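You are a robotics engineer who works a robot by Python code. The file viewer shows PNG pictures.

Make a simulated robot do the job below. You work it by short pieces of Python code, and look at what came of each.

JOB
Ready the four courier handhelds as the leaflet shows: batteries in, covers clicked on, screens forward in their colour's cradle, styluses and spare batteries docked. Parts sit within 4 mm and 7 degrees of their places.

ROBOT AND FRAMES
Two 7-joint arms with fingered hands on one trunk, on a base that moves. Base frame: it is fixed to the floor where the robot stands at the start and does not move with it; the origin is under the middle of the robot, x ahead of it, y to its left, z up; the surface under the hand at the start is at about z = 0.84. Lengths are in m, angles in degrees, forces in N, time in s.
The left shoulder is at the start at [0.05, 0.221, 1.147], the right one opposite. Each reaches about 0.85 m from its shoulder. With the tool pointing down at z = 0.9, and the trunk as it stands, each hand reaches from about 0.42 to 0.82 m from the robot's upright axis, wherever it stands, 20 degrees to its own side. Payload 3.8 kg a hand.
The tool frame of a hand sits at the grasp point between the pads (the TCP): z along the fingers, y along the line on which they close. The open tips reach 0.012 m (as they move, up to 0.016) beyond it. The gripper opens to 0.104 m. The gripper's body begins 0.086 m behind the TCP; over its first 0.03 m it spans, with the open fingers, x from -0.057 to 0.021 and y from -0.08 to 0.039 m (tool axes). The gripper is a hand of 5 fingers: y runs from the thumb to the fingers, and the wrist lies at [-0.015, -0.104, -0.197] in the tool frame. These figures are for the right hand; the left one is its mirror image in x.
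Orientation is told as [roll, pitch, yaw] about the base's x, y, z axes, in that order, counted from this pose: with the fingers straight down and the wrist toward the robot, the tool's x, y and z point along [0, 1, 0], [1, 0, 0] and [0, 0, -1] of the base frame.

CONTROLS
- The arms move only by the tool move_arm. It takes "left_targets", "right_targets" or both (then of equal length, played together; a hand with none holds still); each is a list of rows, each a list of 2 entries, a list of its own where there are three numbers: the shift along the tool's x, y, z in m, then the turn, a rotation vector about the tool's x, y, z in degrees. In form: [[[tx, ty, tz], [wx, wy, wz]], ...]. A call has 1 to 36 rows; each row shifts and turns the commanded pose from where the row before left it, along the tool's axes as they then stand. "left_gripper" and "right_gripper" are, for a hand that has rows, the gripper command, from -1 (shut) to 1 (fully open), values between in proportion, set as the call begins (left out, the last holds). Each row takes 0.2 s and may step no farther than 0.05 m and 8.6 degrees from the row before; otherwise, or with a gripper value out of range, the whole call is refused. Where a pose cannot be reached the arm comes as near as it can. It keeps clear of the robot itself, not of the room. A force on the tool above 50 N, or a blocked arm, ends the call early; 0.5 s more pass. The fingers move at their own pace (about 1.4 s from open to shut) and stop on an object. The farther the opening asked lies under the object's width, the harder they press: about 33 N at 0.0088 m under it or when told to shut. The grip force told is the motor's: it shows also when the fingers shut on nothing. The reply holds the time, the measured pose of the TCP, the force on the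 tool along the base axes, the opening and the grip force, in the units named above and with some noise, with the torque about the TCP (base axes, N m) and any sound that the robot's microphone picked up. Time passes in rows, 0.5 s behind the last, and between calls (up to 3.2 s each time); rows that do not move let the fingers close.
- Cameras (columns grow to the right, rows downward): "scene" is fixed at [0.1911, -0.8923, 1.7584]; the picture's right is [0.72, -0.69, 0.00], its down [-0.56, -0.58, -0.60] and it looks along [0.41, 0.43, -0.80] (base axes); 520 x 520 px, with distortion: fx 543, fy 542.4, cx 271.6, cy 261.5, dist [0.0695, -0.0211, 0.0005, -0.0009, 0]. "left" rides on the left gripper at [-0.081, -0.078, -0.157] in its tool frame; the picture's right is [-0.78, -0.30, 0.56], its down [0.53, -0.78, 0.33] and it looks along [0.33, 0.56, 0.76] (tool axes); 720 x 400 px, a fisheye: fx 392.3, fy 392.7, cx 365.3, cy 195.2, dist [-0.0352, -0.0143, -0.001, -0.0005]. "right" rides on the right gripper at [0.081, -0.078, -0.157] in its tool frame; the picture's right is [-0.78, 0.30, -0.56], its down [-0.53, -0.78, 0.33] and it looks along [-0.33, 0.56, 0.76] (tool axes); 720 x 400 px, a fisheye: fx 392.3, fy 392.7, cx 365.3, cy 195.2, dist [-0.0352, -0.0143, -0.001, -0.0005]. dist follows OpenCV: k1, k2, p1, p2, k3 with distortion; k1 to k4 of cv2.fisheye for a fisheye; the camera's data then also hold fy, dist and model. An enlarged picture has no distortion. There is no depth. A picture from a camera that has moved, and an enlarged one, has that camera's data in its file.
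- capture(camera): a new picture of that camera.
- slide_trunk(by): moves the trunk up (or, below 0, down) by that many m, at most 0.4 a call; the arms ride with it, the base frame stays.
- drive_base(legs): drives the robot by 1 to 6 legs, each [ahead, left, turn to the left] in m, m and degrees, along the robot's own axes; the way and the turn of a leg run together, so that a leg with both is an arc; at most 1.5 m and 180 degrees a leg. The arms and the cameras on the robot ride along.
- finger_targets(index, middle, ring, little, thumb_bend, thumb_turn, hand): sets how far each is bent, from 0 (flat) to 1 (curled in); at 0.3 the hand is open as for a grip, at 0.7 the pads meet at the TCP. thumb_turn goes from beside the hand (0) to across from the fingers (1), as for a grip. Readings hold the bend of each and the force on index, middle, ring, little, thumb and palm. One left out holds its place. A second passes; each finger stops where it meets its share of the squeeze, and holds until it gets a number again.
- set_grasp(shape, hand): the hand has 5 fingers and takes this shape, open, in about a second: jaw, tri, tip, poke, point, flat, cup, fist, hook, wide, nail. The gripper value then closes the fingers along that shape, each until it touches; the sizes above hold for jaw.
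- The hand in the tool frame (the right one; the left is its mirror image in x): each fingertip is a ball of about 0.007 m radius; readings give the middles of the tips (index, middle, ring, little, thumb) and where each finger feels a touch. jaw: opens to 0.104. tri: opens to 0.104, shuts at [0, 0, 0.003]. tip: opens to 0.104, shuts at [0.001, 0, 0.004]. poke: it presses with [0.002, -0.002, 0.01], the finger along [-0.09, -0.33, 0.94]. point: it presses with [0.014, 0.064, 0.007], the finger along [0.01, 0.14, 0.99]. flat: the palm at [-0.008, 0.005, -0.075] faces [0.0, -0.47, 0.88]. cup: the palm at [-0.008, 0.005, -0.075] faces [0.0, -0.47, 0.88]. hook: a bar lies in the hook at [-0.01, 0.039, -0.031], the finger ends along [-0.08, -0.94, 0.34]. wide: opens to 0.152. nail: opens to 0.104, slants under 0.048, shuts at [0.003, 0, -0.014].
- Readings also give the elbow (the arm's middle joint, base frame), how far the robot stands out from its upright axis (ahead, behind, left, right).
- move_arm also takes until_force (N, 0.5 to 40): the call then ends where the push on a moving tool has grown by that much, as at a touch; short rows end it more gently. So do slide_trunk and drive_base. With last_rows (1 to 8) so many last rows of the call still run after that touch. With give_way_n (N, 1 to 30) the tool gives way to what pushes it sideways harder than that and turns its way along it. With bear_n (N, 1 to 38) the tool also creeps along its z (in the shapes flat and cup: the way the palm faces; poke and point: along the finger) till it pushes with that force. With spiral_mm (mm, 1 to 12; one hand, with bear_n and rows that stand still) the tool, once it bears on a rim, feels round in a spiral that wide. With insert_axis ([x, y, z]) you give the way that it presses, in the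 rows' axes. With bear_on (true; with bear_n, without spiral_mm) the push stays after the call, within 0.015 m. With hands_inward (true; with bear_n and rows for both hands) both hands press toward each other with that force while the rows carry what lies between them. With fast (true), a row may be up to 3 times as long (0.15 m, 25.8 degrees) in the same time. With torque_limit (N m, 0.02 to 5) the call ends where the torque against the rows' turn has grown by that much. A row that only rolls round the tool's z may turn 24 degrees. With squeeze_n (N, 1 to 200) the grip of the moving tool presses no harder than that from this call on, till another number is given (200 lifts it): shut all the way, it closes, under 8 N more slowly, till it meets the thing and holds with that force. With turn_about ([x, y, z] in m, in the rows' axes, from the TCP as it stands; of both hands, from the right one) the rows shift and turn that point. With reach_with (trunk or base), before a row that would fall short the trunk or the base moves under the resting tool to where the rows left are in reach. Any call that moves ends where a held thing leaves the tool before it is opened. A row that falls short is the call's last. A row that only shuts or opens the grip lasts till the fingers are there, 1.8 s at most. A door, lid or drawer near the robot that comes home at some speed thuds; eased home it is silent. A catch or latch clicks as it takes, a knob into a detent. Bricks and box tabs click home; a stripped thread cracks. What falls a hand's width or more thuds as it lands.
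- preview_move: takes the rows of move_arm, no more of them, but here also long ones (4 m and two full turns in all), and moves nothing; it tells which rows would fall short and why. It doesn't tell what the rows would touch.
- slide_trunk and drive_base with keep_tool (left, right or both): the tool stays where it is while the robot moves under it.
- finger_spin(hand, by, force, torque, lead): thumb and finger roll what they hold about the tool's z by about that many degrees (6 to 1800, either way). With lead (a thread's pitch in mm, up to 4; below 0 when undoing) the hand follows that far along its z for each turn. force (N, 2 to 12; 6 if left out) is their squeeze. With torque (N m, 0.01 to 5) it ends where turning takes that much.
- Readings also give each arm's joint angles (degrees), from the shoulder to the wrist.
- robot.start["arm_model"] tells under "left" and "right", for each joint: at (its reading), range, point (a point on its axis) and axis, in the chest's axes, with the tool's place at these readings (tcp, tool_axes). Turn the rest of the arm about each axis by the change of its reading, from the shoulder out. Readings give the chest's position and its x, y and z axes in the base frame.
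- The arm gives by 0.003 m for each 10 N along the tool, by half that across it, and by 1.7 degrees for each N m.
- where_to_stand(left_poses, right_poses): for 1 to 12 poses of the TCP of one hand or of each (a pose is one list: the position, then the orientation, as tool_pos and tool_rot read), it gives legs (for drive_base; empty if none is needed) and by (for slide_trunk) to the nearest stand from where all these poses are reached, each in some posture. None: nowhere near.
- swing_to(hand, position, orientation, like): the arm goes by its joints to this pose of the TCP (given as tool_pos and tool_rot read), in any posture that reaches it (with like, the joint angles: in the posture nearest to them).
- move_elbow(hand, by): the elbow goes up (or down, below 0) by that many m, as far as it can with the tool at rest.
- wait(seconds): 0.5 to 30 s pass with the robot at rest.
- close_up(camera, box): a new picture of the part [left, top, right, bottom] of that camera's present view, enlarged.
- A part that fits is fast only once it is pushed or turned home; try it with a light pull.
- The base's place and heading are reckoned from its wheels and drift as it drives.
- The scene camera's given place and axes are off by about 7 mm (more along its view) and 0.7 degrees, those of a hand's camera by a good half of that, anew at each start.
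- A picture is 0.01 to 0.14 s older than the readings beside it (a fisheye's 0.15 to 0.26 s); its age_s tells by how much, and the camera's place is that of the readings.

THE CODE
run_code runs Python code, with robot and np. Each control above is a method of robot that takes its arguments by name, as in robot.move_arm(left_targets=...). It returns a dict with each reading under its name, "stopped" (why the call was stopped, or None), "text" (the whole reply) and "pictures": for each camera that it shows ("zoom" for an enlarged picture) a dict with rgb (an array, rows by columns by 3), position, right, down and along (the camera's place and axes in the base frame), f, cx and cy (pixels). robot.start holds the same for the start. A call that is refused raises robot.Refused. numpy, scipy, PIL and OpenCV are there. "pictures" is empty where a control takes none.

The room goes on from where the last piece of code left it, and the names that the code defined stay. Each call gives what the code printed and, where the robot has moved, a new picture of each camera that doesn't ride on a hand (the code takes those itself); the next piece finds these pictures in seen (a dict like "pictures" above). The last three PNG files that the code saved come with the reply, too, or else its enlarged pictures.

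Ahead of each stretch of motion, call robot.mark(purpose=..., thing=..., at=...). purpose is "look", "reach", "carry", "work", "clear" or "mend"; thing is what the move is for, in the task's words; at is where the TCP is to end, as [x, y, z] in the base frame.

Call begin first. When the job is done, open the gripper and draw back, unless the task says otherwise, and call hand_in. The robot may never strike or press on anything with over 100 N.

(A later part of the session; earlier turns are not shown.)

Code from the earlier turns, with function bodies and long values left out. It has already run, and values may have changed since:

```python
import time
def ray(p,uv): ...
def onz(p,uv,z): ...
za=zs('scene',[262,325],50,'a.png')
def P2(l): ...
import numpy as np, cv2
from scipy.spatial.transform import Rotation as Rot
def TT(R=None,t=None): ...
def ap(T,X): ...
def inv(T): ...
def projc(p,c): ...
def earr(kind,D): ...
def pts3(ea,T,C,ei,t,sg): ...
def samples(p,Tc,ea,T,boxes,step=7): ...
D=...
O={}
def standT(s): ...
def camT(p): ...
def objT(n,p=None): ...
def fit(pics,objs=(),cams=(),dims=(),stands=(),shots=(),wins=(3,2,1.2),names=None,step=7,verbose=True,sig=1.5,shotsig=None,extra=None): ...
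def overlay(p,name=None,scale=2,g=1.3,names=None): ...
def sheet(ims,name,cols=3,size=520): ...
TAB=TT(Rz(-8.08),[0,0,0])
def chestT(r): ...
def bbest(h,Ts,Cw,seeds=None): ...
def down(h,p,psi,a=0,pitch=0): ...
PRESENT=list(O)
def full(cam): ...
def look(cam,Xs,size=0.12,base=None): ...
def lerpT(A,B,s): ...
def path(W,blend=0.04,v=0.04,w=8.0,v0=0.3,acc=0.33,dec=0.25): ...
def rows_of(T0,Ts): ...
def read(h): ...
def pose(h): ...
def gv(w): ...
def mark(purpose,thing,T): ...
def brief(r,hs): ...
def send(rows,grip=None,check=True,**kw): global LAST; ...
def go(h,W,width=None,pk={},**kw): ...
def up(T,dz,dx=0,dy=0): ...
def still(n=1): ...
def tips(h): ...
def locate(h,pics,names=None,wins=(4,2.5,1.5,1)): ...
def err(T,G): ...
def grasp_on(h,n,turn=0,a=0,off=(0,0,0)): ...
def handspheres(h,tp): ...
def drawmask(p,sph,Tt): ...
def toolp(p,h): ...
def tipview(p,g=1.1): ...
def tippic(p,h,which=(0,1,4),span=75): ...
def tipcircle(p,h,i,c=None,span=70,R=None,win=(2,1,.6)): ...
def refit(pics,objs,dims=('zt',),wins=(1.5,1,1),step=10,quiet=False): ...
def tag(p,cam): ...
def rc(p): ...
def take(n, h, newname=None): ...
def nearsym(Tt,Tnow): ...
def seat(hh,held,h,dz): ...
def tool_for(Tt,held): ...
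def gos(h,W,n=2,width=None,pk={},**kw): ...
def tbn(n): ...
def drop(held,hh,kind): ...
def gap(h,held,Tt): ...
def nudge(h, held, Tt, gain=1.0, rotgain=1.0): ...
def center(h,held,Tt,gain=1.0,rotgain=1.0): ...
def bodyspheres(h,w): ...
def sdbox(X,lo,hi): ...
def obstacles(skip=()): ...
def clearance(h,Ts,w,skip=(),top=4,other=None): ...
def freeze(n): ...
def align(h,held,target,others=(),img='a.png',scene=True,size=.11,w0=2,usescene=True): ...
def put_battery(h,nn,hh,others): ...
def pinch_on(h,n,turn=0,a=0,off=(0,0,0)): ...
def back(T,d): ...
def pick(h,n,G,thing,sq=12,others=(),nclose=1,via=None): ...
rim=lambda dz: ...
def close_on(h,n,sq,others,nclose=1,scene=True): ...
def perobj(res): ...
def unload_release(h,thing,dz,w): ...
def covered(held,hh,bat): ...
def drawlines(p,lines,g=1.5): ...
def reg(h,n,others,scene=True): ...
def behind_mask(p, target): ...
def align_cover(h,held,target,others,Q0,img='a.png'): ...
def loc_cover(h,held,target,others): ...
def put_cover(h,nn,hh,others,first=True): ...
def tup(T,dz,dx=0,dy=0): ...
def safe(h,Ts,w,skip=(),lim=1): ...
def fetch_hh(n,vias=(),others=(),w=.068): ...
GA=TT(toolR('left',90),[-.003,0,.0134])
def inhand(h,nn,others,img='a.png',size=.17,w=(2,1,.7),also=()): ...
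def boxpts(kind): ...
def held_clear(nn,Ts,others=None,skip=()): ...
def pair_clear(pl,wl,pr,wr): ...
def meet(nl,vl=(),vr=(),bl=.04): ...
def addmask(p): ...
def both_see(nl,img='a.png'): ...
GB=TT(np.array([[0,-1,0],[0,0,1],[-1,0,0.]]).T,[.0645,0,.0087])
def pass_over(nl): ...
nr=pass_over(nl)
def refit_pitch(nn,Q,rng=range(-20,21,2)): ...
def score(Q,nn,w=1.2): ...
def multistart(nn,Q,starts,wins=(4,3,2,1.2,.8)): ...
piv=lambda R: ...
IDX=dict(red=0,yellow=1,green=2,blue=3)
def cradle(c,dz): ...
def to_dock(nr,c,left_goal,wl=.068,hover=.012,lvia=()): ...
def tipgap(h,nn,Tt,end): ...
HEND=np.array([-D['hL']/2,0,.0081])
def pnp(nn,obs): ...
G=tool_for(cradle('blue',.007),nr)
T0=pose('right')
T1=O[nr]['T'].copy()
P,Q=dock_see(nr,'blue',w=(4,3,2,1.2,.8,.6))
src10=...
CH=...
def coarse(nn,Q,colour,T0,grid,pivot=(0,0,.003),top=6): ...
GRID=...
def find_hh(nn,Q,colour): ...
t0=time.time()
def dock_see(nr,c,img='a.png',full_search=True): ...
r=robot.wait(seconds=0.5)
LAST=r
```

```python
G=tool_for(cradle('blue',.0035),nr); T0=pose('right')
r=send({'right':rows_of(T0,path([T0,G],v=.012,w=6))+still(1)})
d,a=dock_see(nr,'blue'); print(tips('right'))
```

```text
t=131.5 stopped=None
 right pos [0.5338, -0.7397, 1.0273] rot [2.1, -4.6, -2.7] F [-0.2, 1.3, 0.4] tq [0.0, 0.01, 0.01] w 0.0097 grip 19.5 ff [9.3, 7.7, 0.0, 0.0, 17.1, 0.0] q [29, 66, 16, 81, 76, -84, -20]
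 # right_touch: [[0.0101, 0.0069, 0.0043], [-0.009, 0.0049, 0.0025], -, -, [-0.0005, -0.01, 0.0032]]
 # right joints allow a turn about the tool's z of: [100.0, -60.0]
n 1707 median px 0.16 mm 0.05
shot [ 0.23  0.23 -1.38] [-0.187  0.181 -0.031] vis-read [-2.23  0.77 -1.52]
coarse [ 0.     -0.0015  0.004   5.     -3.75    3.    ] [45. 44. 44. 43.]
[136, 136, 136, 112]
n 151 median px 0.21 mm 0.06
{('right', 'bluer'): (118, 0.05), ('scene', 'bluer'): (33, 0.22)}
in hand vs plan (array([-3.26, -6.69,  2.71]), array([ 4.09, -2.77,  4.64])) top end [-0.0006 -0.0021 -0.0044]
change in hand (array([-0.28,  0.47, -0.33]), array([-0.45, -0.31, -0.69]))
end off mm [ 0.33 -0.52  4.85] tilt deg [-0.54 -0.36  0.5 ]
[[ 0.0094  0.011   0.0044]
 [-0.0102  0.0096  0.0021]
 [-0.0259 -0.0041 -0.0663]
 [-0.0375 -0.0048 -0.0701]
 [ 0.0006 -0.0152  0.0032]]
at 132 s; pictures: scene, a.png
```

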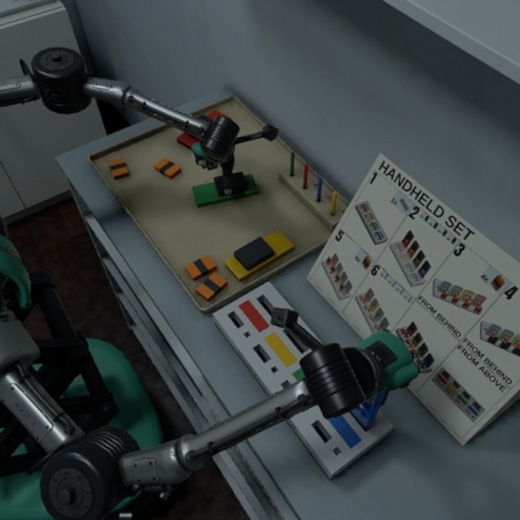

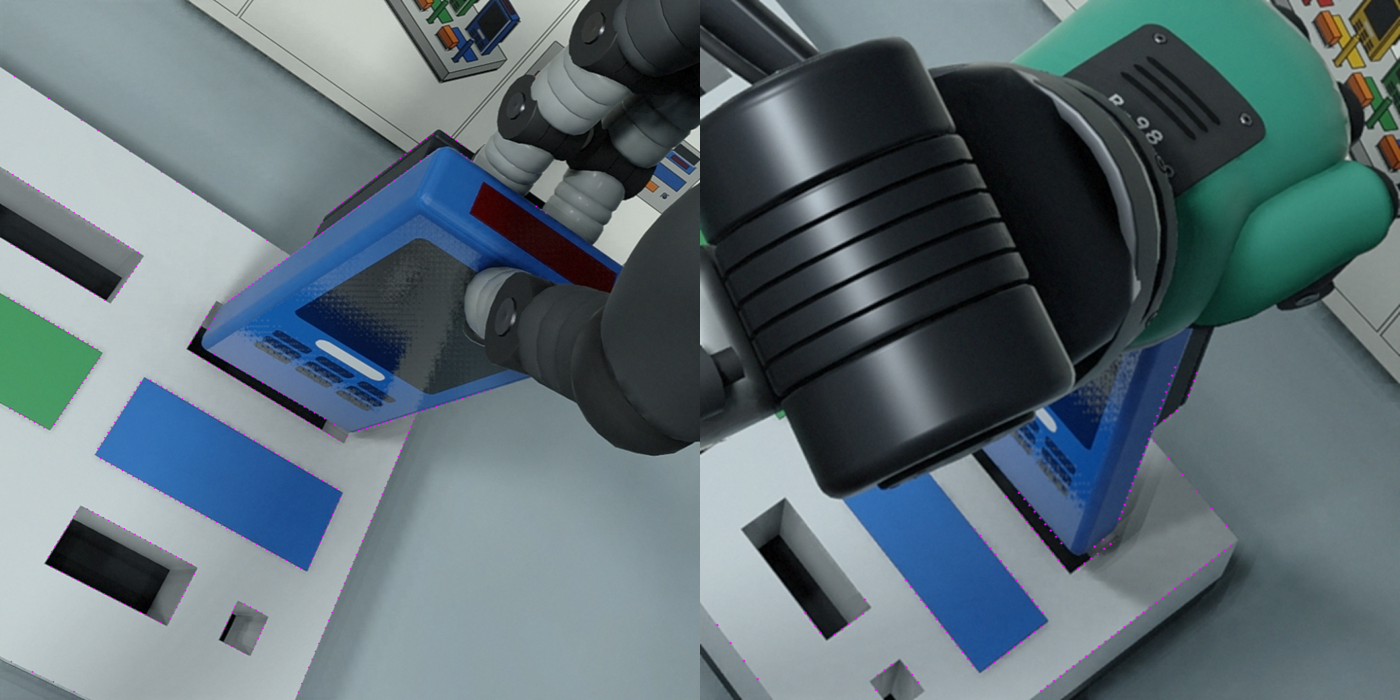

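```python
def end_nudge(h,nn,Tt,end,gain,rotgain):
    Tw=pose(h)@O[nn]['T']; R=lerpT(Tw,Tt,rotgain)[:3,:3]; e0=ap(Tw,end); e1=ap(Tt,end); e=e1.copy(); e[:2]=e0[:2]+gain*(e1[:2]-e0[:2])
    return TT(R,e-R@end)@inv(O[nn]['T'])
def slide_in(nr,c,gain=.7):
    T0=pose('right'); G=end_nudge('right',nr,cradle(c,.002),HEND,gain,.6); mark('carry','%s handheld into its cradle'%c,up(G,-.032))
    r=send({'right':rows_of(T0,[G]+[up(G,-d) for d in(.002,.004,.007,.012,.017,.022,.026,.030,.033,.035)])+still(1)},until_force=4)
    return dock_see(nr,c,full_search=False)
d,a=slide_in(nr,'blue')
```

```text
t=134.5 stopped=stopped in row 12 (right hand): the force on the tool changed by as much as was asked; the commanded pose now lies on the row's line, as far along as the tool got
 right pos [0.5334, -0.7397, 0.9928] rot [2.3, -4.6, -2.8] F [0.1, 0.1, 1.5] tq [-0.02, 0.03, -0.02] w 0.0107 grip 20.6 ff [10.2, 8.7, 0.0, 0.0, 18.6, 0.0] q [24, 63, 19, 82, 74, -81, -22]
 # right_touch: [[0.0088, 0.0071, 0.0027], [-0.0093, 0.0064, 0.0029], -, -, [-0.0008, -0.0094, 0.0027]]
 # right joints allow a turn about the tool's z of: [110.0, -60.0]
 # stopped in row 12 (right hand): the force on the tool changed by as much as was asked; the commanded pose now lies on the row's line, as far along as the tool got
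n 1712 median px 0.18 mm 0.06
shot [-0.95  1.67 -0.1 ] [ 0.019 -0.01  -0.055] vis-read [-1.76  0.02 -0.71]
n 97 median px 0.24 mm 0.07
{('right', 'bluer'): (80, 0.06), ('scene', 'bluer'): (17, 0.17)}
change in hand (array([-0.38,  0.21, -0.67]), array([0.05, 0.07, 0.51]))
end off mm [  0.69  -0.81 -28.2 ] tilt deg [-0.12 -0.32  0.18]
at 135 s; pictures: scene, a.png
```

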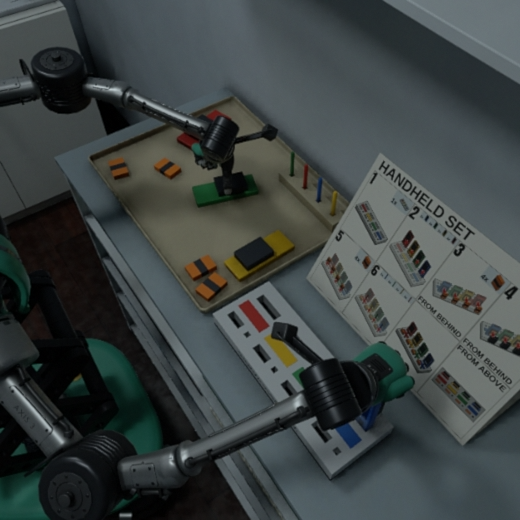

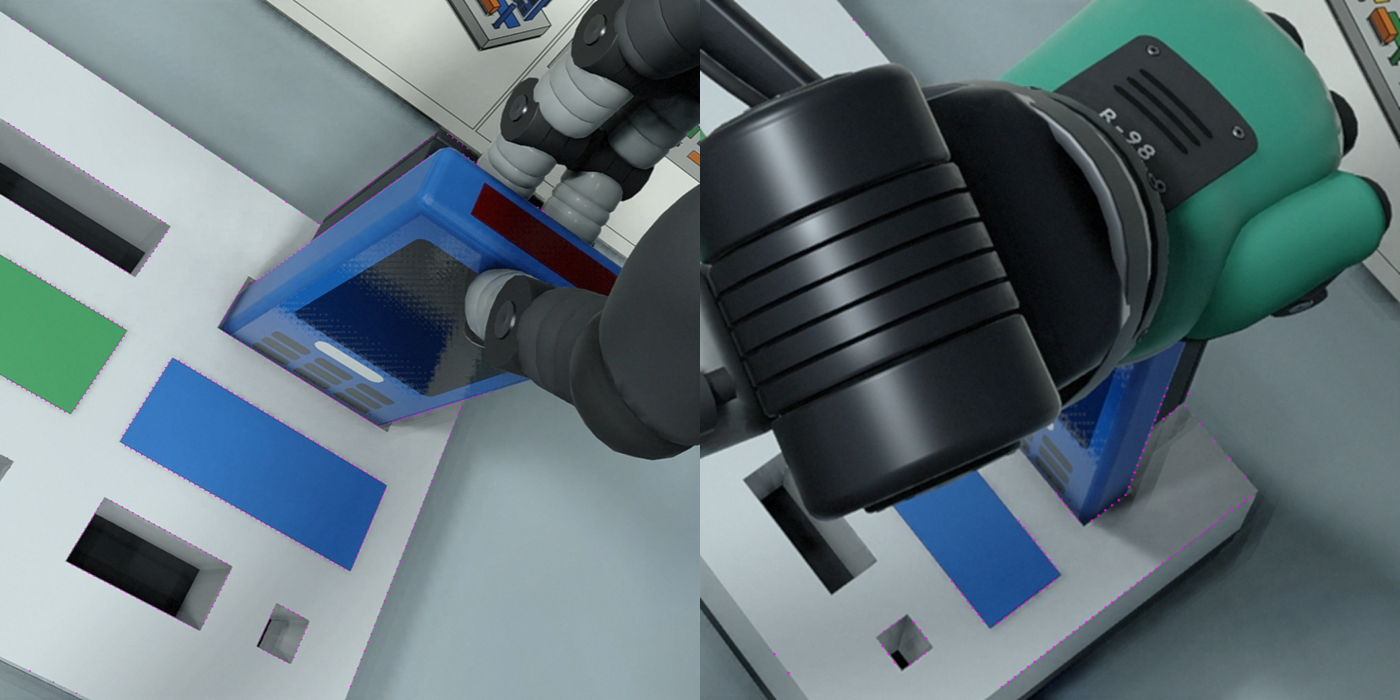

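```python
za.update(stand=0,shot='s'); qa=rc(za); zt_=objT('dock')[2,3]; top=onz(qa,P2([[535,201]]),zt_)[0]; dd=ray(qa,P2([[537,283]]))[0]; tt=np.dot((top-qa['position'])[:2],dd[:2])/np.dot(dd[:2],dd[:2]); print('slot depth',zt_-(qa['position']+tt*dd)[2],'dock top',zt_)
P=look('left',['green','yellow','b3','red','rack'],.16); T=locate('left',P); GL=objT('green')@GA; print(err(T,GL)); safe('left',GL,.068,['green'],lim=.5)
def docked(nr,c):
    O[c+'D']=dict(kind='hhc',mode='free',T=pose('right')@O[nr]['T']); PRESENT.remove(nr); PRESENT.append(c+'D')
docked(nr,'blue')
TR=pose('right'); TL=pose('left'); mark('clear','blue handheld in its cradle',up(TR,.04))
r=send({'right':still(1)},{'right':.042},check=False)
pr=path([TR,up(TR,.04),tup(TR,.05,0,.06)],blend=.02,v=.025); pl=path([TL,back(GL,.012),GL],v=.014,blend=.008)
mark('reach','green handheld',GL)
r=send({'right':rows_of(TR,pr),'left':rows_of(TL,pl)},{'left':.068})
P=look('left',['green','yellow','b3','red','rack'],.16); T=locate('left',P); print(err(T,GL))
def check_docked(c,pics):
    n=c+'D'; res=fit(pics,objs=[n],names=[n],wins=(4,3,2,1,.7)); perobj(res); Tt=cradle(c,-.030); Di=TAB[:3,:3].T
    print(c,'centre off mm',(Di@(ap(O[n]['T'],[0,0,.008])-ap(Tt,[0,0,.008]))*1000).round(1),'tilt',(Di@Rot.from_matrix(O[n]['T'][:3,:3]@Tt[:3,:3].T).as_rotvec(degrees=True)).round(1))
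R_=look('right',[ap(objT('dock'),[0,y,0]) for y in(-.12,-.04,.06)],.13); locate('right',R_,names=['dock'])
Q=look('scene',['blueD'],.19)+look('right',['blueD'],.17); check_docked('blue',Q)
sheet([overlay(p,g=1.5) for p in Q+P[:1]],'a.png',3,600)
```

```text
slot depth 0.02831243199722011 dock top 0.8802537860257565
n 440 median px 0.42 mm 0.10
shot [-0.05  0.38  0.34] [-0.15  -0.021 -0.036] vis-read [-1.33 -0.53  1.74]
(array([-0.47, -1.65, 41.27]), array([-0.3 , -0.08,  0.3 ]))
clear {'top': 1.4, 'b3': 77.7, 'sty': 89.1, 'red': 101.9}
t=137.0 stopped=None
 right pos [0.5338, -0.7403, 0.9912] rot [2.4, -4.6, -2.8] F [-0.7, -0.2, 0.6] tq [-0.01, -0.02, -0.04] w 0.0420 grip 0.1 ff [0.0, 0.0, 0.0, 0.1, 0.0, 0.0] q [24, 63, 19, 82, 74, -81, -22]
 # left_mean force: [0.0, -0.15, -0.04]
 # right_mean force: [0.07, -0.02, 0.52]
 # right joints allow a turn about the tool's z of: [110.0, -60.0]
t=138.8 stopped=None
 right pos [0.5416, -0.6805, 1.0399] rot [2.4, -4.6, -2.7] F [-0.3, -0.6, -0.1] tq [0.05, 0.01, -0.01] w 0.0420 grip 0.0 ff [0.0, 0.1, 0.1, 0.0, 0.0, 0.0] q [26, 65, 19, 94, 74, -86, -10]
 left pos [0.7214, -0.1691, 0.8562] rot [-0.2, 0.2, 63.9] F [-0.7, 0.2, 0.0] tq [0.03, -0.01, 0.01] w 0.0695 grip 0.1 ff [0.0, 0.0, 0.0, 0.1, 0.0, 0.1] q [90, 1, -96, 59, 59, -106, 132]
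 # left joints allow a turn about the tool's z of: [200.0, -30.0]
 # right joints allow a turn about the tool's z of: [90.0, -70.0]
n 440 median px 0.39 mm 0.10
shot [ 0.52 -0.42 -0.64] [-0.123  0.034 -0.041] vis-read [-1.18 -0.92  1.82]
(array([ 0.18, -0.84,  0.45]), array([-0.32, -0.06,  0.31]))
n 1729 median px 0.19 mm 0.05
shot [-0.19  1.18 -0.07] [ 0.064  0.073 -0.083] vis-read [-1.64 -1.11  0.65]
n 141 median px 0.22 mm 0.07
{('scene', 'blueD'): (96, 0.07), ('right', 'blueD'): (45, 0.07)}
blue centre off mm [ 0.4 -0.7  2.2] tilt [-0.2  0.1  0.9]
at 139 s; pictures: scene, a.png
```

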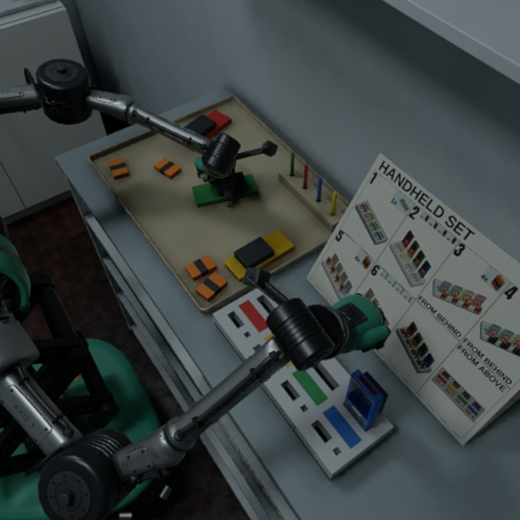

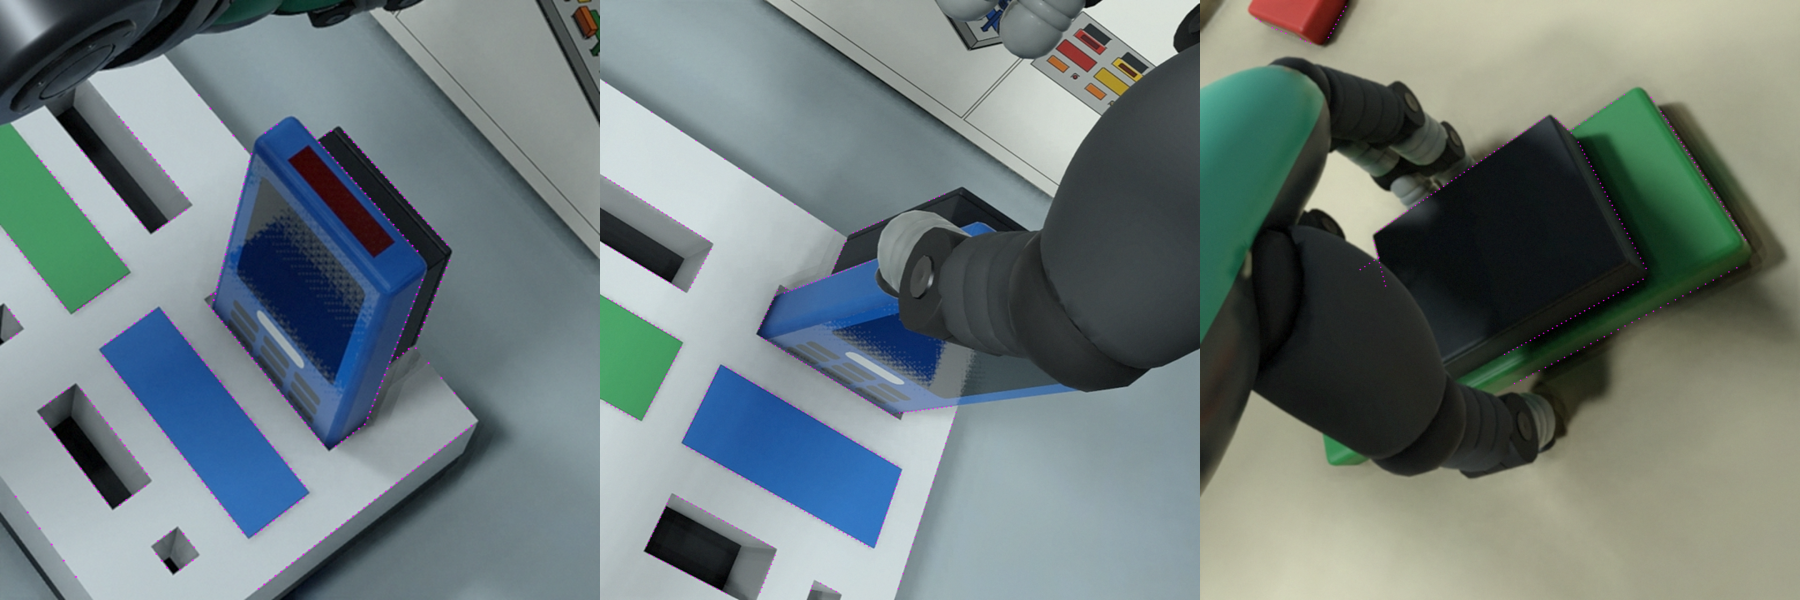

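```python
GB=TT(np.array([[0,-1,0],[0,0,1],[-1,0,0.]]).T,[.0630,0,.0092])
CW=inv(TAB)@standT(1)@chestT(LAST)
cands=[(x,y,z,ps,a,0) for x in(.68,.72) for y in(-.16,-.10) for z in(.975,) for ps in(-50,-35,-20) for a in(-80,)]
As=[down('left',c[:3],c[3],c[4],c[5]) for c in cands]; Bs=[A@inv(GA)@GB for A in As]
sl,Ql_,pl_=bbest('left',As,CW,seeds=[[52,31,-38,94,88,-55,31]]); sr,Qr_,pr_=bbest('right',Bs,CW,seeds=[[46,28,-16,107,82,-73,-29]])
for i in range(len(cands)): print(cands[i],'%.0f %.0f'%(sl[i],sr[i]),Ql_[i].round(),Qr_[i].round(),'elbows',pl_[i,3].round(2),pr_[i,3].round(2))
nl,Q=close_on('left','green',25,['b3','red','yellow'],nclose=2)
```

```text
(0.68, -0.16, 0.975, -50, -80, 0) 37 28 [ 60.  14. -42.  58. 120. -75.   1.] [ 68.  44. -44. 116.  67. -75.  16.] elbows [0.46 0.19 0.99] [ 0.39 -0.5   1.06]
(0.68, -0.16, 0.975, -35, -80, 0) 45 35 [ 49.  22. -38.  79. 112. -57.  13.] [ 68.  44. -42. 109.  80. -73.  -5.] elbows [0.43 0.23 0.95] [ 0.4  -0.49  1.06]
(0.68, -0.16, 0.975, -20, -80, 0) 49 39 [ 40.  28. -39.  95.  98. -39.  29.] [ 72.  42. -45.  99.  94. -76. -25.] elbows [0.39 0.26 0.94] [ 0.41 -0.49  1.07]
(0.68, -0.1, 0.975, -50, -80, 0) 35 30 [ 57.  20. -39.  61. 122. -80.   1.] [ 74.  36. -52. 114.  61. -75.  23.] elbows [0.45 0.22 0.98] [ 0.43 -0.46  1.06]
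(0.68, -0.1, 0.975, -35, -80, 0) 49 36 [ 45.  27. -33.  81. 115. -63.  12.] [ 73.  36. -49. 108.  75. -72.   2.] elbows [0.41 0.25 0.95] [ 0.42 -0.46  1.06]
(0.68, -0.1, 0.975, -20, -80, 0) 47 41 [ 36.  33. -31.  97. 104. -44.  24.] [ 75.  35. -50.  99.  89. -74. -18.] elbows [0.37 0.28 0.93] [ 0.43 -0.46  1.07]
(0.72, -0.16, 0.975, -50, -80, 0) 29 38 [ 70.   6. -42.  35. 121. -82.  -7.] [ 71.  40. -45. 106.  67. -74.  10.] elbows [0.49 0.14 1.03] [ 0.41 -0.48  1.06]
(0.72, -0.16, 0.975, -35, -80, 0) 40 42 [ 55.  17. -39.  66. 114. -61.   8.] [ 72.  39. -45.  99.  81. -73. -10.] elbows [0.45 0.2  0.97] [ 0.42 -0.47  1.06]
(0.72, -0.16, 0.975, -20, -80, 0) 46 39 [ 46.  23. -38.  85. 102. -42.  23.] [ 76.  37. -47.  88.  94. -76. -30.] elbows [0.41 0.24 0.94] [ 0.43 -0.46  1.08]
(0.72, -0.1, 0.975, -50, -80, 0) 29 39 [ 67.  13. -40.  40. 122. -86.  -6.] [ 75.  32. -52. 105.  62. -74.  17.] elbows [0.48 0.18 1.02] [ 0.44 -0.44  1.07]
(0.72, -0.1, 0.975, -35, -80, 0) 45 43 [ 52.  22. -34.  68. 116. -67.   7.] [ 75.  32. -50.  97.  75. -72.  -4.] elbows [0.44 0.23 0.97] [ 0.44 -0.44  1.07]
(0.72, -0.1, 0.975, -20, -80, 0) 51 41 [ 42.  28. -32.  87. 107. -48.  20.] [ 78.  30. -51.  88.  89. -74. -24.] elbows [0.4  0.26 0.94] [ 0.45 -0.43  1.08]
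t=140.5 stopped=None
 left pos [0.7214, -0.1689, 0.8562] rot [-0.2, 0.3, 63.9] F [-0.1, 0.5, -0.6] tq [-0.03, 0.03, 0.0] w 0.0471 grip 24.5 ff [11.9, 12.0, 0.0, 0.0, 23.8, 0.0] q [90, 1, -96, 59, 59, -106, 132]
 # left_mean force: [-0.12, 0.14, 0.22]
 # left_touch: [[-0.008, 0.0279, 0.0043], [0.0076, 0.0282, 0.0042], -, -, [-0.0008, -0.0298, 0.0036]]
 # right_mean force: [0.04, 0.1, -0.14]
 # left joints allow a turn about the tool's z of: [200.0, -30.0]
n 277 median px 0.70 mm 0.12
shot [-0.6  -0.8  -0.46] [-0.101  0.25  -0.132] vis-read [-0.97 -0.49  1.96]
n 292 median px 0.59 mm 0.12
in hand [-0.0025 -0.0005  0.0137] moved (array([-0.24, -0.54,  0.27]), array([-0.62, -0.47,  0.24]))
at 141 s; pictures: scene, 821_zoom.png, 823_zoom.png, 825_zoom.png
```

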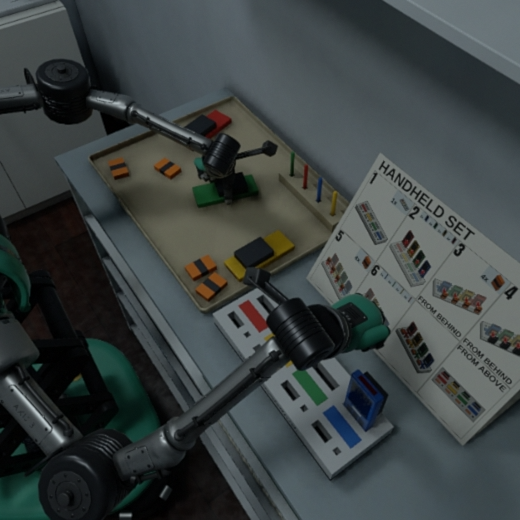

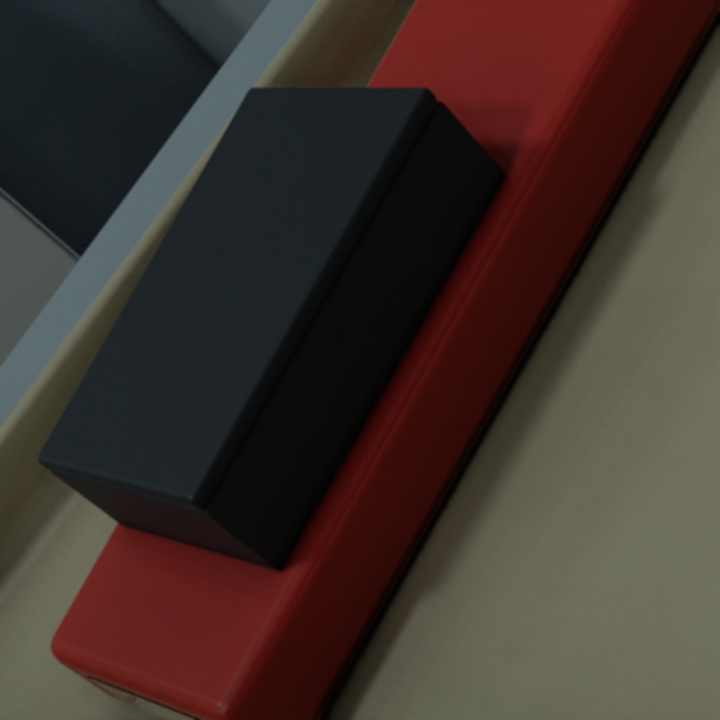

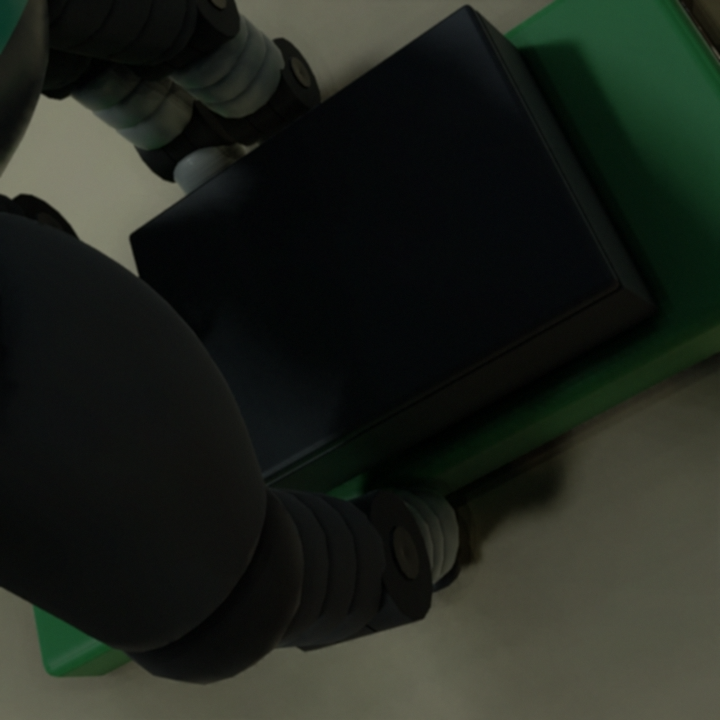

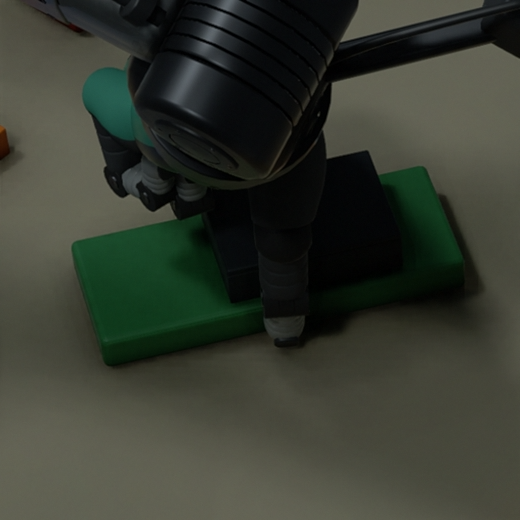

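```python
HA=TAB@down('left',[.70,-.14,.99],-30,-80)
TL=pose('left'); mid=TAB@down('left',[.73,-.07,.96],15,-25)
r=meet(nl,vl=[up(TL,.06),mid],vr=[tup(pose('right'),.06,.01,.2)])
Q=both_see(nl); B=pose('left')@O[nl]['T']@GB; print(inv(B)@pose('right'), LAST['left_elbow'])
```

```text
23 25 {'hand': 42.2, 'top': 56.2, 'rack': 69.1, 'b3': 74.5} 72.2 {'top': 61.4, 'red': 96.0, 'b3': 103.2, 'sty': 109.7} {'shelf': 5.4, 'blueD': 44.3, 'dock': 145.9, 'leaflet': 165.3}
t=146.1 stopped=None
 left pos [0.6745, -0.2363, 0.9887] rot [-79.7, 0.6, -38.3] F [-0.8, -0.4, -2.4] tq [0.0, 0.02, 0.02] w 0.0460 grip 24.7 ff [13.0, 12.3, 0.1, 0.0, 25.3, 0.1] q [61, 34, -58, 81, 133, -44, 8]
 right pos [0.6598, -0.2527, 1.0877] rot [0.0, -9.6, 51.9] F [0.6, -0.1, -0.4] tq [0.01, -0.03, -0.02] w 0.0420 grip 0.1 ff [0.0, 0.0, 0.0, 0.1, 0.0, 0.0] q [70, 28, -31, 99, 76, -88, -12]
 # left_mean force: [0.43, 0.1, -2.22]
 # left_touch: [[-0.009, 0.0275, 0.0035], [0.0079, 0.0284, 0.0038], -, -, [-0.0013, -0.0301, 0.0029]]
 # right_mean force: [0.15, 0.45, -0.43]
 # left joints allow a turn about the tool's z of: [70.0, -110.0]
 # right joints allow a turn about the tool's z of: [200.0, -100.0]
n 660 median px 0.26 mm 0.06
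shot [-1.08 -0.04 -0.83] [-0.138  0.07  -0.094] vis-read [-0.77  1.41 -0.35]
n 376 median px 0.21 mm 0.06
shot [0.53 0.4  0.53] [-0.044  0.082 -0.09 ] vis-read [ 0.27  1.44 -0.62]
n 270 median px 0.36 mm 0.09
{('left', 'greenh'): (142, 0.13), ('right', 'greenh'): (128, 0.08)}
slip (array([ 0.15, -0.1 , -0.03]), array([0.3 , 0.59, 0.31]))
[[ 0.9999  0.0108 -0.009   0.0008]
 [-0.0109  0.9998 -0.015   0.0014]
 [ 0.0089  0.0151  0.9998 -0.0355]
 [ 0.      0.      0.      1.    ]] [0.4765, 0.2127, 1.0055]
at 146 s; pictures: scene, a.png
```

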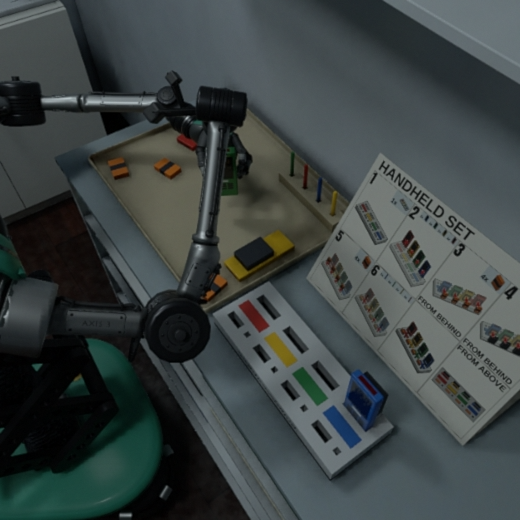

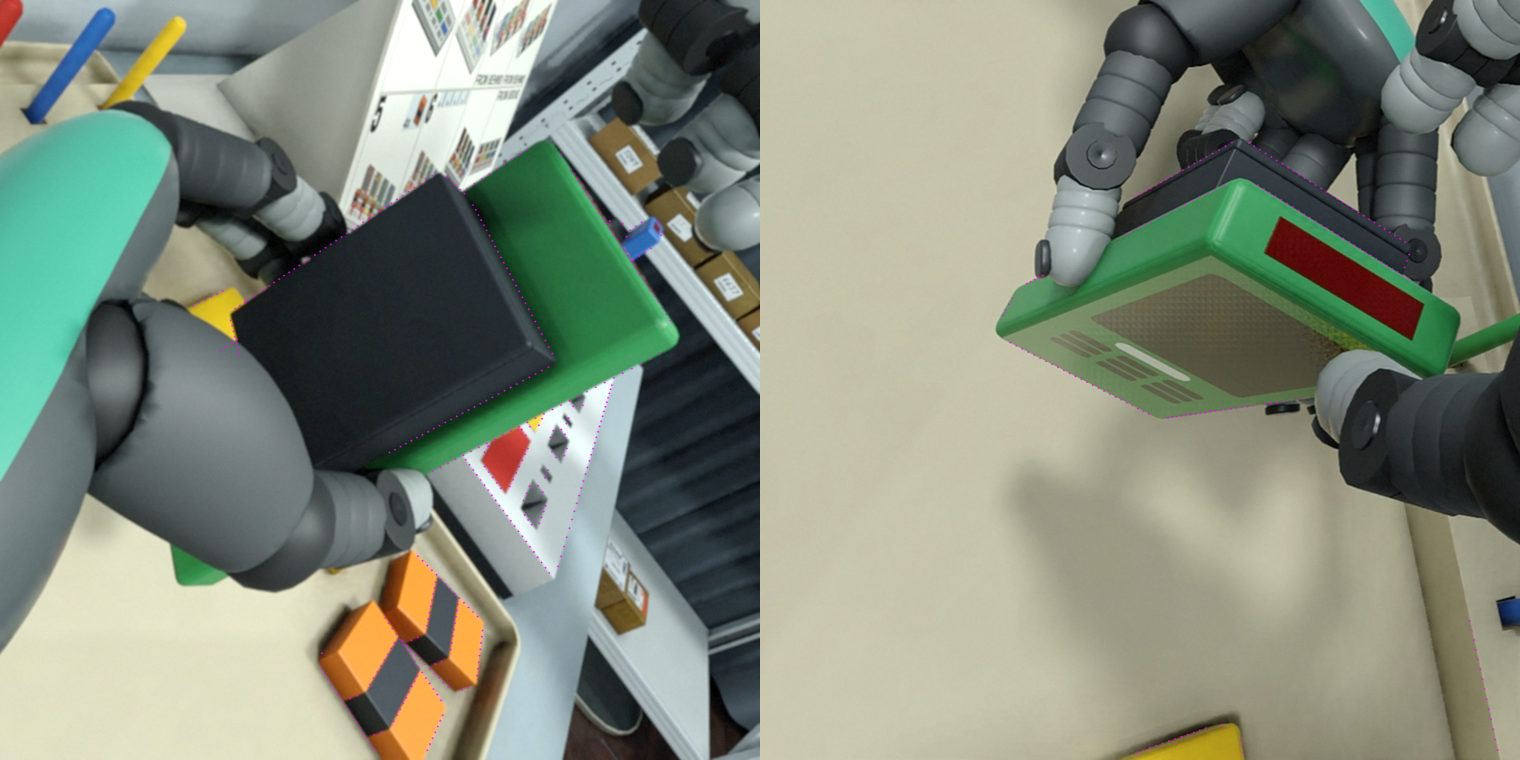

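```python
def pass_over(nl,sq=18):
    name=nl[:-1]; B=pose('left')@O[nl]['T']@GB; mark('reach','%s handheld'%name,B)
    r=go('right',[back(B,.015),B],pk=dict(v=.016,blend=.01))
    if r['stopped']: raise RuntimeError('stopped')
    r=send({'right':still(2)},{'right':0.0},check=False,squeeze_n=sq)
    print('left force',r['left_contact_force'],r['left_finger forces'],tips('right')[[0,1,4]])
    assert 0.003<r['right_width']<0.02 and r['right_finger forces'][4]>10 and min(r['right_finger forces'][:2])>3
    mark('clear','%s handheld'%name,read('left'))
    r=send({'left':still(1)},{'left':0.072},check=False); print('right force',r['right_contact_force'],r['right_finger forces'],tips('right')[[0,1,4]])
    nr=name+'r'; O[nr]=dict(kind='hhc',parent='right',mode='free',T=inv(GB)); PRESENT.remove(nl); PRESENT.append(nr)
    st=[n for n in PRESENT if O[n].get('parent') is None]
    for h in('left','right'):
        P=look(h,[n for n in st if n!='rack']+[ap(objT('dock'),[0,.12,0])],.13)
        for p in P: p['skip']=[nr]
        if P: locate(h,P)
    Q=look('left',[nr],.17)+look('right',[nr],.16); find_hh(nr,Q,name); sheet([overlay(p,g=1.6) for p in Q],'a.png',2,700)
    return nr
nr=pass_over(nl)
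```

```text
t=147.6 stopped=None
 right pos [0.6623, -0.2487, 1.0531] rot [0.5, -10.4, 51.6] F [-0.4, -1.0, 0.0] tq [-0.04, 0.01, 0.02] w 0.0420 grip 0.1 ff [0.1, 0.0, 0.0, 0.0, 0.0, 0.0] q [65, 29, -32, 100, 74, -84, -13]
 # left_touch: [[-0.0086, 0.0275, 0.0041], [0.0074, 0.028, 0.0047], -, -, [0.0, -0.0298, 0.0028]]
 # right joints allow a turn about the tool's z of: [190.0, -140.0]
t=149.5 stopped=None
 right pos [0.6625, -0.2484, 1.053] rot [0.6, -10.4, 51.6] F [0.2, 1.2, -0.5] tq [0.04, 0.02, -0.04] w 0.0107 grip 18.4 ff [9.8, 7.1, 0.0, 0.1, 16.1, 0.1] q [65, 29, -32, 100, 74, -84, -13]
 # left_mean force: [-0.25, -0.27, -2.49]
 # left_touch: [[-0.0097, 0.028, 0.0045], [0.0086, 0.0277, 0.0038], -, -, [-0.0009, -0.0299, 0.0038]]
 # right_mean force: [-0.01, 0.26, 0.27]
 # right_touch: [[0.0093, 0.0051, 0.0043], [-0.0094, 0.0043, 0.004], -, -, [0.0001, -0.0114, 0.002]]
 # right joints allow a turn about the tool's z of: [190.0, -140.0]
left force [-0.1, -0.8, -3.0] [12.6, 12.5, 0.0, 0.0, 25.1, 0.0] [[ 0.0089  0.0089  0.004 ]
 [-0.0094  0.0095  0.0034]
 [-0.0002 -0.0166  0.0034]]
t=151.0 stopped=None
 left pos [0.6742, -0.2358, 0.9889] rot [-79.7, 0.6, -38.3] F [-0.1, -0.2, 0.1] tq [0.01, -0.01, 0.02] w 0.0728 grip 0.0 ff [0.1, 0.0, 0.0, 0.0, 0.1, 0.0] q [61, 34, -58, 81, 133, -44, 8]
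 # left_mean force: [0.08, -0.24, -0.87]
 # right_mean force: [0.07, 0.35, 0.08]
 # right_touch: [[0.0074, 0.0041, 0.0049], [-0.0093, 0.0045, 0.005], -, -, [-0.0001, -0.0106, 0.0028]]
 # left joints allow a turn about the tool's z of: [70.0, -110.0]
right force [0.7, -0.3, 0.6] [9.2, 7.0, 0.0, 0.1, 16.8, 0.1] [[ 0.0089  0.0089  0.004 ]
 [-0.0087  0.01    0.0045]
 [-0.0002 -0.0166  0.0034]]
n 849 median px 0.29 mm 0.06
shot [-0.84 -0.04 -0.92] [-0.125  0.036 -0.075] vis-read [-0.11  0.74 -0.13]
n 389 median px 0.20 mm 0.05
shot [0.46 0.77 0.28] [-0.09   0.193 -0.129] vis-read [ 0.11  1.82 -0.88]
coarse [ 0.     -0.0015  0.001   1.     -2.5    -3.    ] [53. 52. 51. 51.]
[189, 188, 152, 126]
n 240 median px 0.33 mm 0.09
{('left', 'greenr'): (122, 0.13), ('right', 'greenr'): (118, 0.06)}
in hand vs plan (array([-2.62, -3.65,  0.67]), array([ 1.02, -0.64, -2.94])) top end [-0.0014 -0.0036 -0.0086]
at 151 s; pictures: scene, a.png
```

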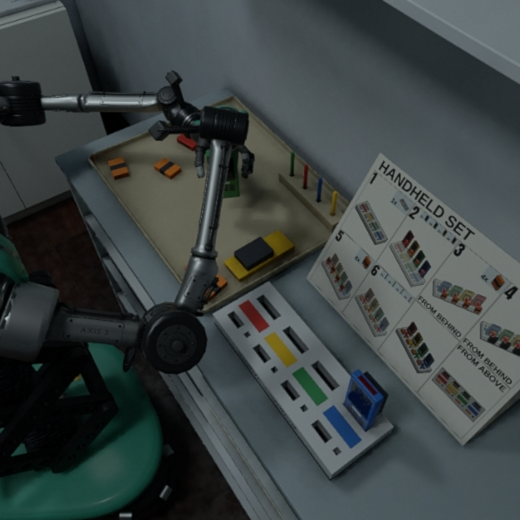

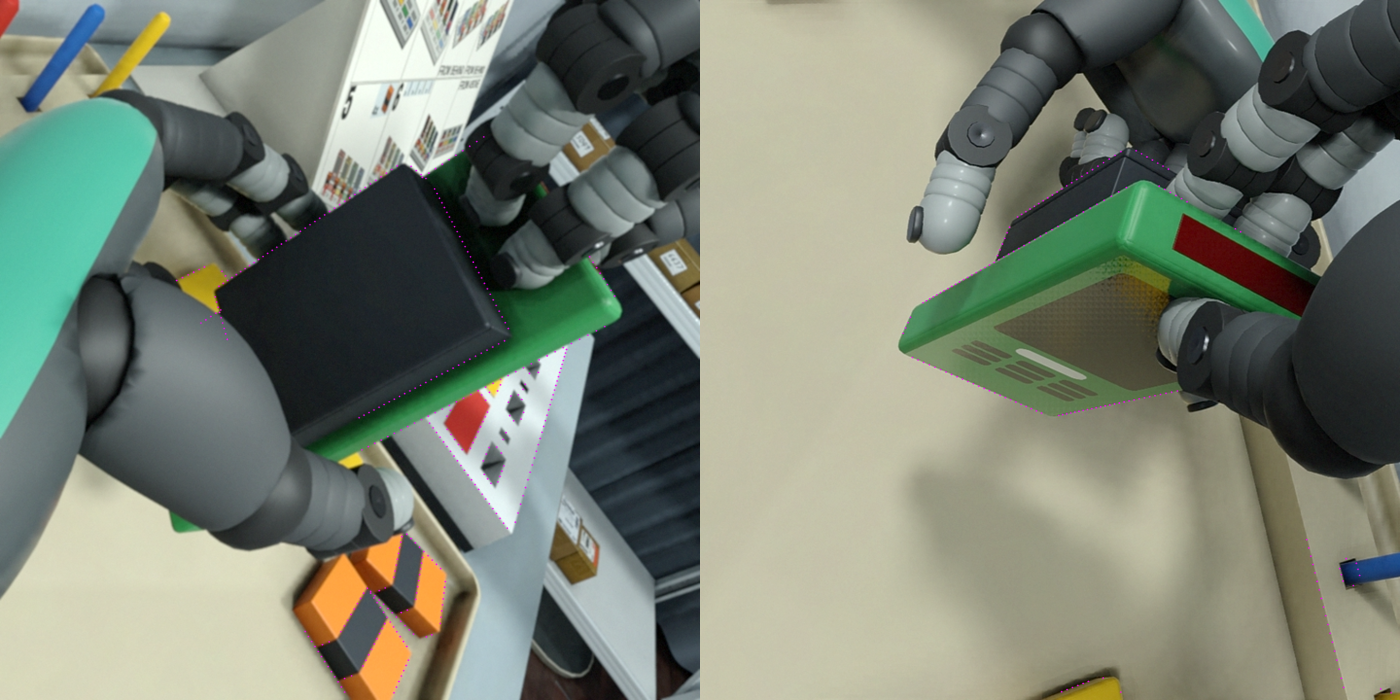

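```python
GL=objT('yellow')@GA
r=to_dock(nr,'green',[up(GL,.09),up(GL,.045)],hover=.007,lvia=[TAB@down('left',[.71,-.10,.99],-50,-50)])
d,a=dock_see(nr,'green'); print(tips('right')[[0,1,4]])
```

```text
18 14 {'dock': 7.0, 'blueD': 28.7, 'yellow': 40.8, 'top': 43.1} 51.4 {'yellow': 20.9, 'rim': 32.6, 'dock': 42.0, 'top': 46.4} {'blueD': 47.8, 'shelf': 50.9, 'dock': 131.6, 'leaflet': 161.6}
t=155.0 stopped=None
 left pos [0.6551, -0.3672, 0.9014] rot [0.0, 0.1, -96.4] F [0.1, -0.1, 0.4] tq [0.01, 0.05, 0.0] w 0.0727 grip 0.1 ff [0.1, 0.0, 0.1, 0.0, 0.0, 0.1] q [89, -2, -84, 52, 101, -59, -38]
 right pos [0.5445, -0.6556, 1.0229] rot [0.8, -1.0, -10.9] F [-0.2, 0.0, -2.0] tq [0.0, 0.03, -0.01] w 0.0080 grip 17.5 ff [9.5, 6.8, 0.0, 0.1, 16.2, 0.1] q [20, 69, 15, 101, 70, -83, 6]
 # right_touch: [[0.0086, 0.0059, 0.0036], [-0.0076, 0.0047, 0.0044], -, -, [0.0014, -0.0112, 0.0029]]
 # left joints allow a turn about the tool's z of: [20.0, -110.0]
 # right joints allow a turn about the tool's z of: [70.0, -90.0]
n 1592 median px 0.19 mm 0.06
shot [ 0.35  1.42 -1.62] [-0.006  0.072  0.035] vis-read [-0.97  0.48 -0.2 ]
coarse [-0.003  -0.0015  0.004   2.      1.25    0.    ] [45. 43. 43. 42.]
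[155, 155, 155, 155]
n 190 median px 0.27 mm 0.08
{('right', 'greenr'): (119, 0.05), ('scene', 'greenr'): (71, 0.18)}
in hand vs plan (array([-1.26, -3.84,  2.04]), array([1.62, 0.07, 0.07])) top end [-0.0014 -0.003  -0.0071]
change in hand (array([ 1.36, -0.2 ,  1.38]), array([0.61, 0.67, 3.02]))
end off mm [-3.01  1.21  4.65] tilt deg [ 0.82  0.69 -2.94]
[[ 0.008   0.0091  0.0035]
 [-0.007   0.0093  0.0038]
 [ 0.0011 -0.0164  0.0035]]
at 155 s; pictures: scene, a.png
```

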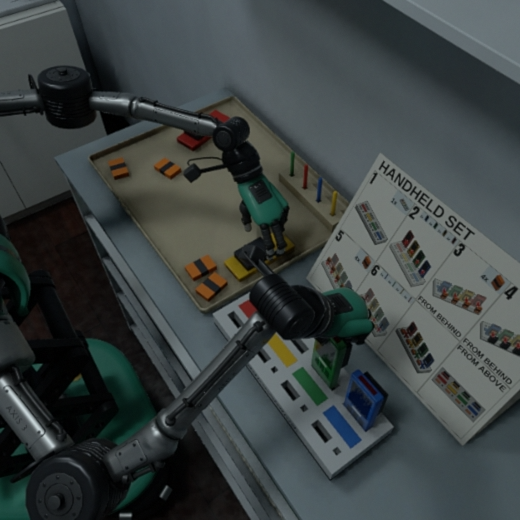

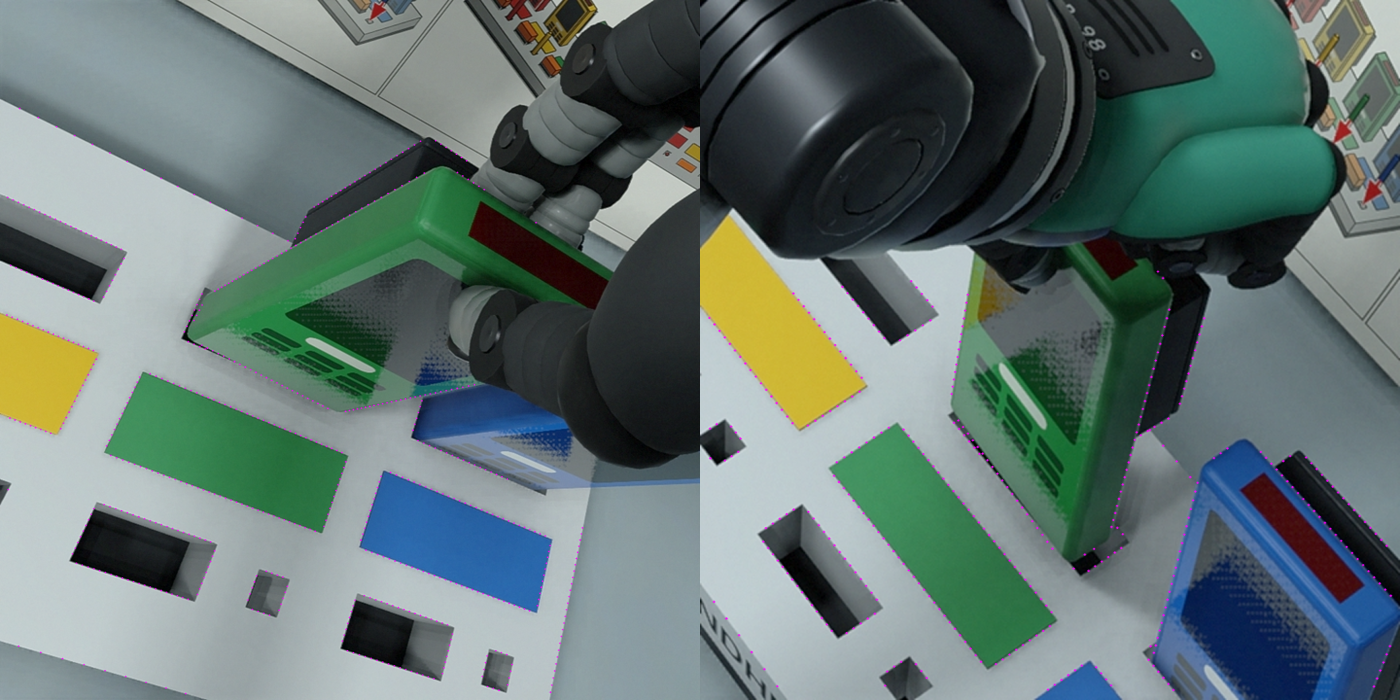

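```python
def square_and_dock(nr,c):
    T0=pose('right'); G=end_nudge('right',nr,cradle(c,.003),HEND,.9,.9)
    r=send({'right':rows_of(T0,[lerpT(T0,G,.6),G])+still(2)},check=False)
    d,a=dock_see(nr,c)
    if max(abs(d[0]),abs(d[1]))>.9 or abs(a[2])>.9 or max(abs(a[0]),abs(a[1]))>1.5: print('not centred'); return d,a
    return slide_in(nr,c)
d,a=square_and_dock(nr,'green')
```

```text
t=155.9 stopped=None
 right pos [0.5457, -0.656, 1.0211] rot [0.2, -1.8, -8.3] F [0.2, -0.2, -3.0] tq [0.01, -0.02, 0.0] w 0.0080 grip 18.1 ff [9.5, 6.7, 0.1, 0.0, 16.1, 0.1] q [20, 68, 16, 101, 70, -82, 2]
 # left_mean force: [0.11, -0.17, -0.34]
 # right_mean force: [0.22, -0.12, -1.85]
 # right_touch: [[0.0084, 0.005, 0.0039], [-0.0079, 0.005, 0.0036], -, -, [0.0008, -0.0111, 0.0036]]
 # right joints allow a turn about the tool's z of: [80.0, -80.0]
n 1621 median px 0.16 mm 0.05
shot [-0.09  0.87 -0.77] [0.018 0.008 0.025] vis-read [-0.29  0.63 -0.44]
coarse [-0.003  -0.0015  0.004   2.      1.25    0.    ] [43. 42. 42. 41.]
[171, 171, 171, 120]
n 191 median px 0.23 mm 0.06
{('right', 'greenr'): (121, 0.05), ('scene', 'greenr'): (70, 0.11)}
in hand vs plan (array([-0.6 , -4.22,  1.28]), array([ 1.54,  0.38, -0.02])) top end [-0.0011 -0.0035 -0.0079]
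change in hand (array([ 0.66, -0.38, -0.77]), array([-0.08,  0.31, -0.09]))
end off mm [0.58 0.71 3.33] tilt deg [ 0.54 -0.22 -0.29]
t=157.4 stopped=stopped in row 5 (right hand): the force on the tool changed by as much as was asked; the commanded pose now lies on the row's line, as far along as the tool got
 right pos [0.5461, -0.6533, 1.0178] rot [-0.2, -1.4, -8.3] F [0.7, 0.6, -0.3] tq [0.04, -0.01, 0.0] w 0.0087 grip 17.6 ff [10.6, 7.5, 0.0, 0.0, 18.3, 0.1] q [20, 68, 16, 101, 70, -82, 3]
 # right_touch: [[0.01, 0.0029, 0.004], [-0.008, 0.0038, 0.0045], -, -, [0.0008, -0.012, 0.0034]]
 # right joints allow a turn about the tool's z of: [80.0, -90.0]
 # stopped in row 5 (right hand): the force on the tool changed by as much as was asked; the commanded pose now lies on the row's line, as far along as the tool got
n 1615 median px 0.16 mm 0.05
shot [1.14 1.01 0.05] [ 0.113 -0.034  0.054] vis-read [-1.   -1.5  -1.11]
n 166 median px 0.25 mm 0.08
{('right', 'greenr'): (113, 0.05), ('scene', 'greenr'): (53, 0.23)}
change in hand (array([ 1.14, -0.38,  0.84]), array([ 0.09,  2.01, -0.61]))
end off mm [-0.9   4.21 -1.43] tilt deg [2.2  0.13 0.39]
at 157 s; pictures: scene, a.png
```

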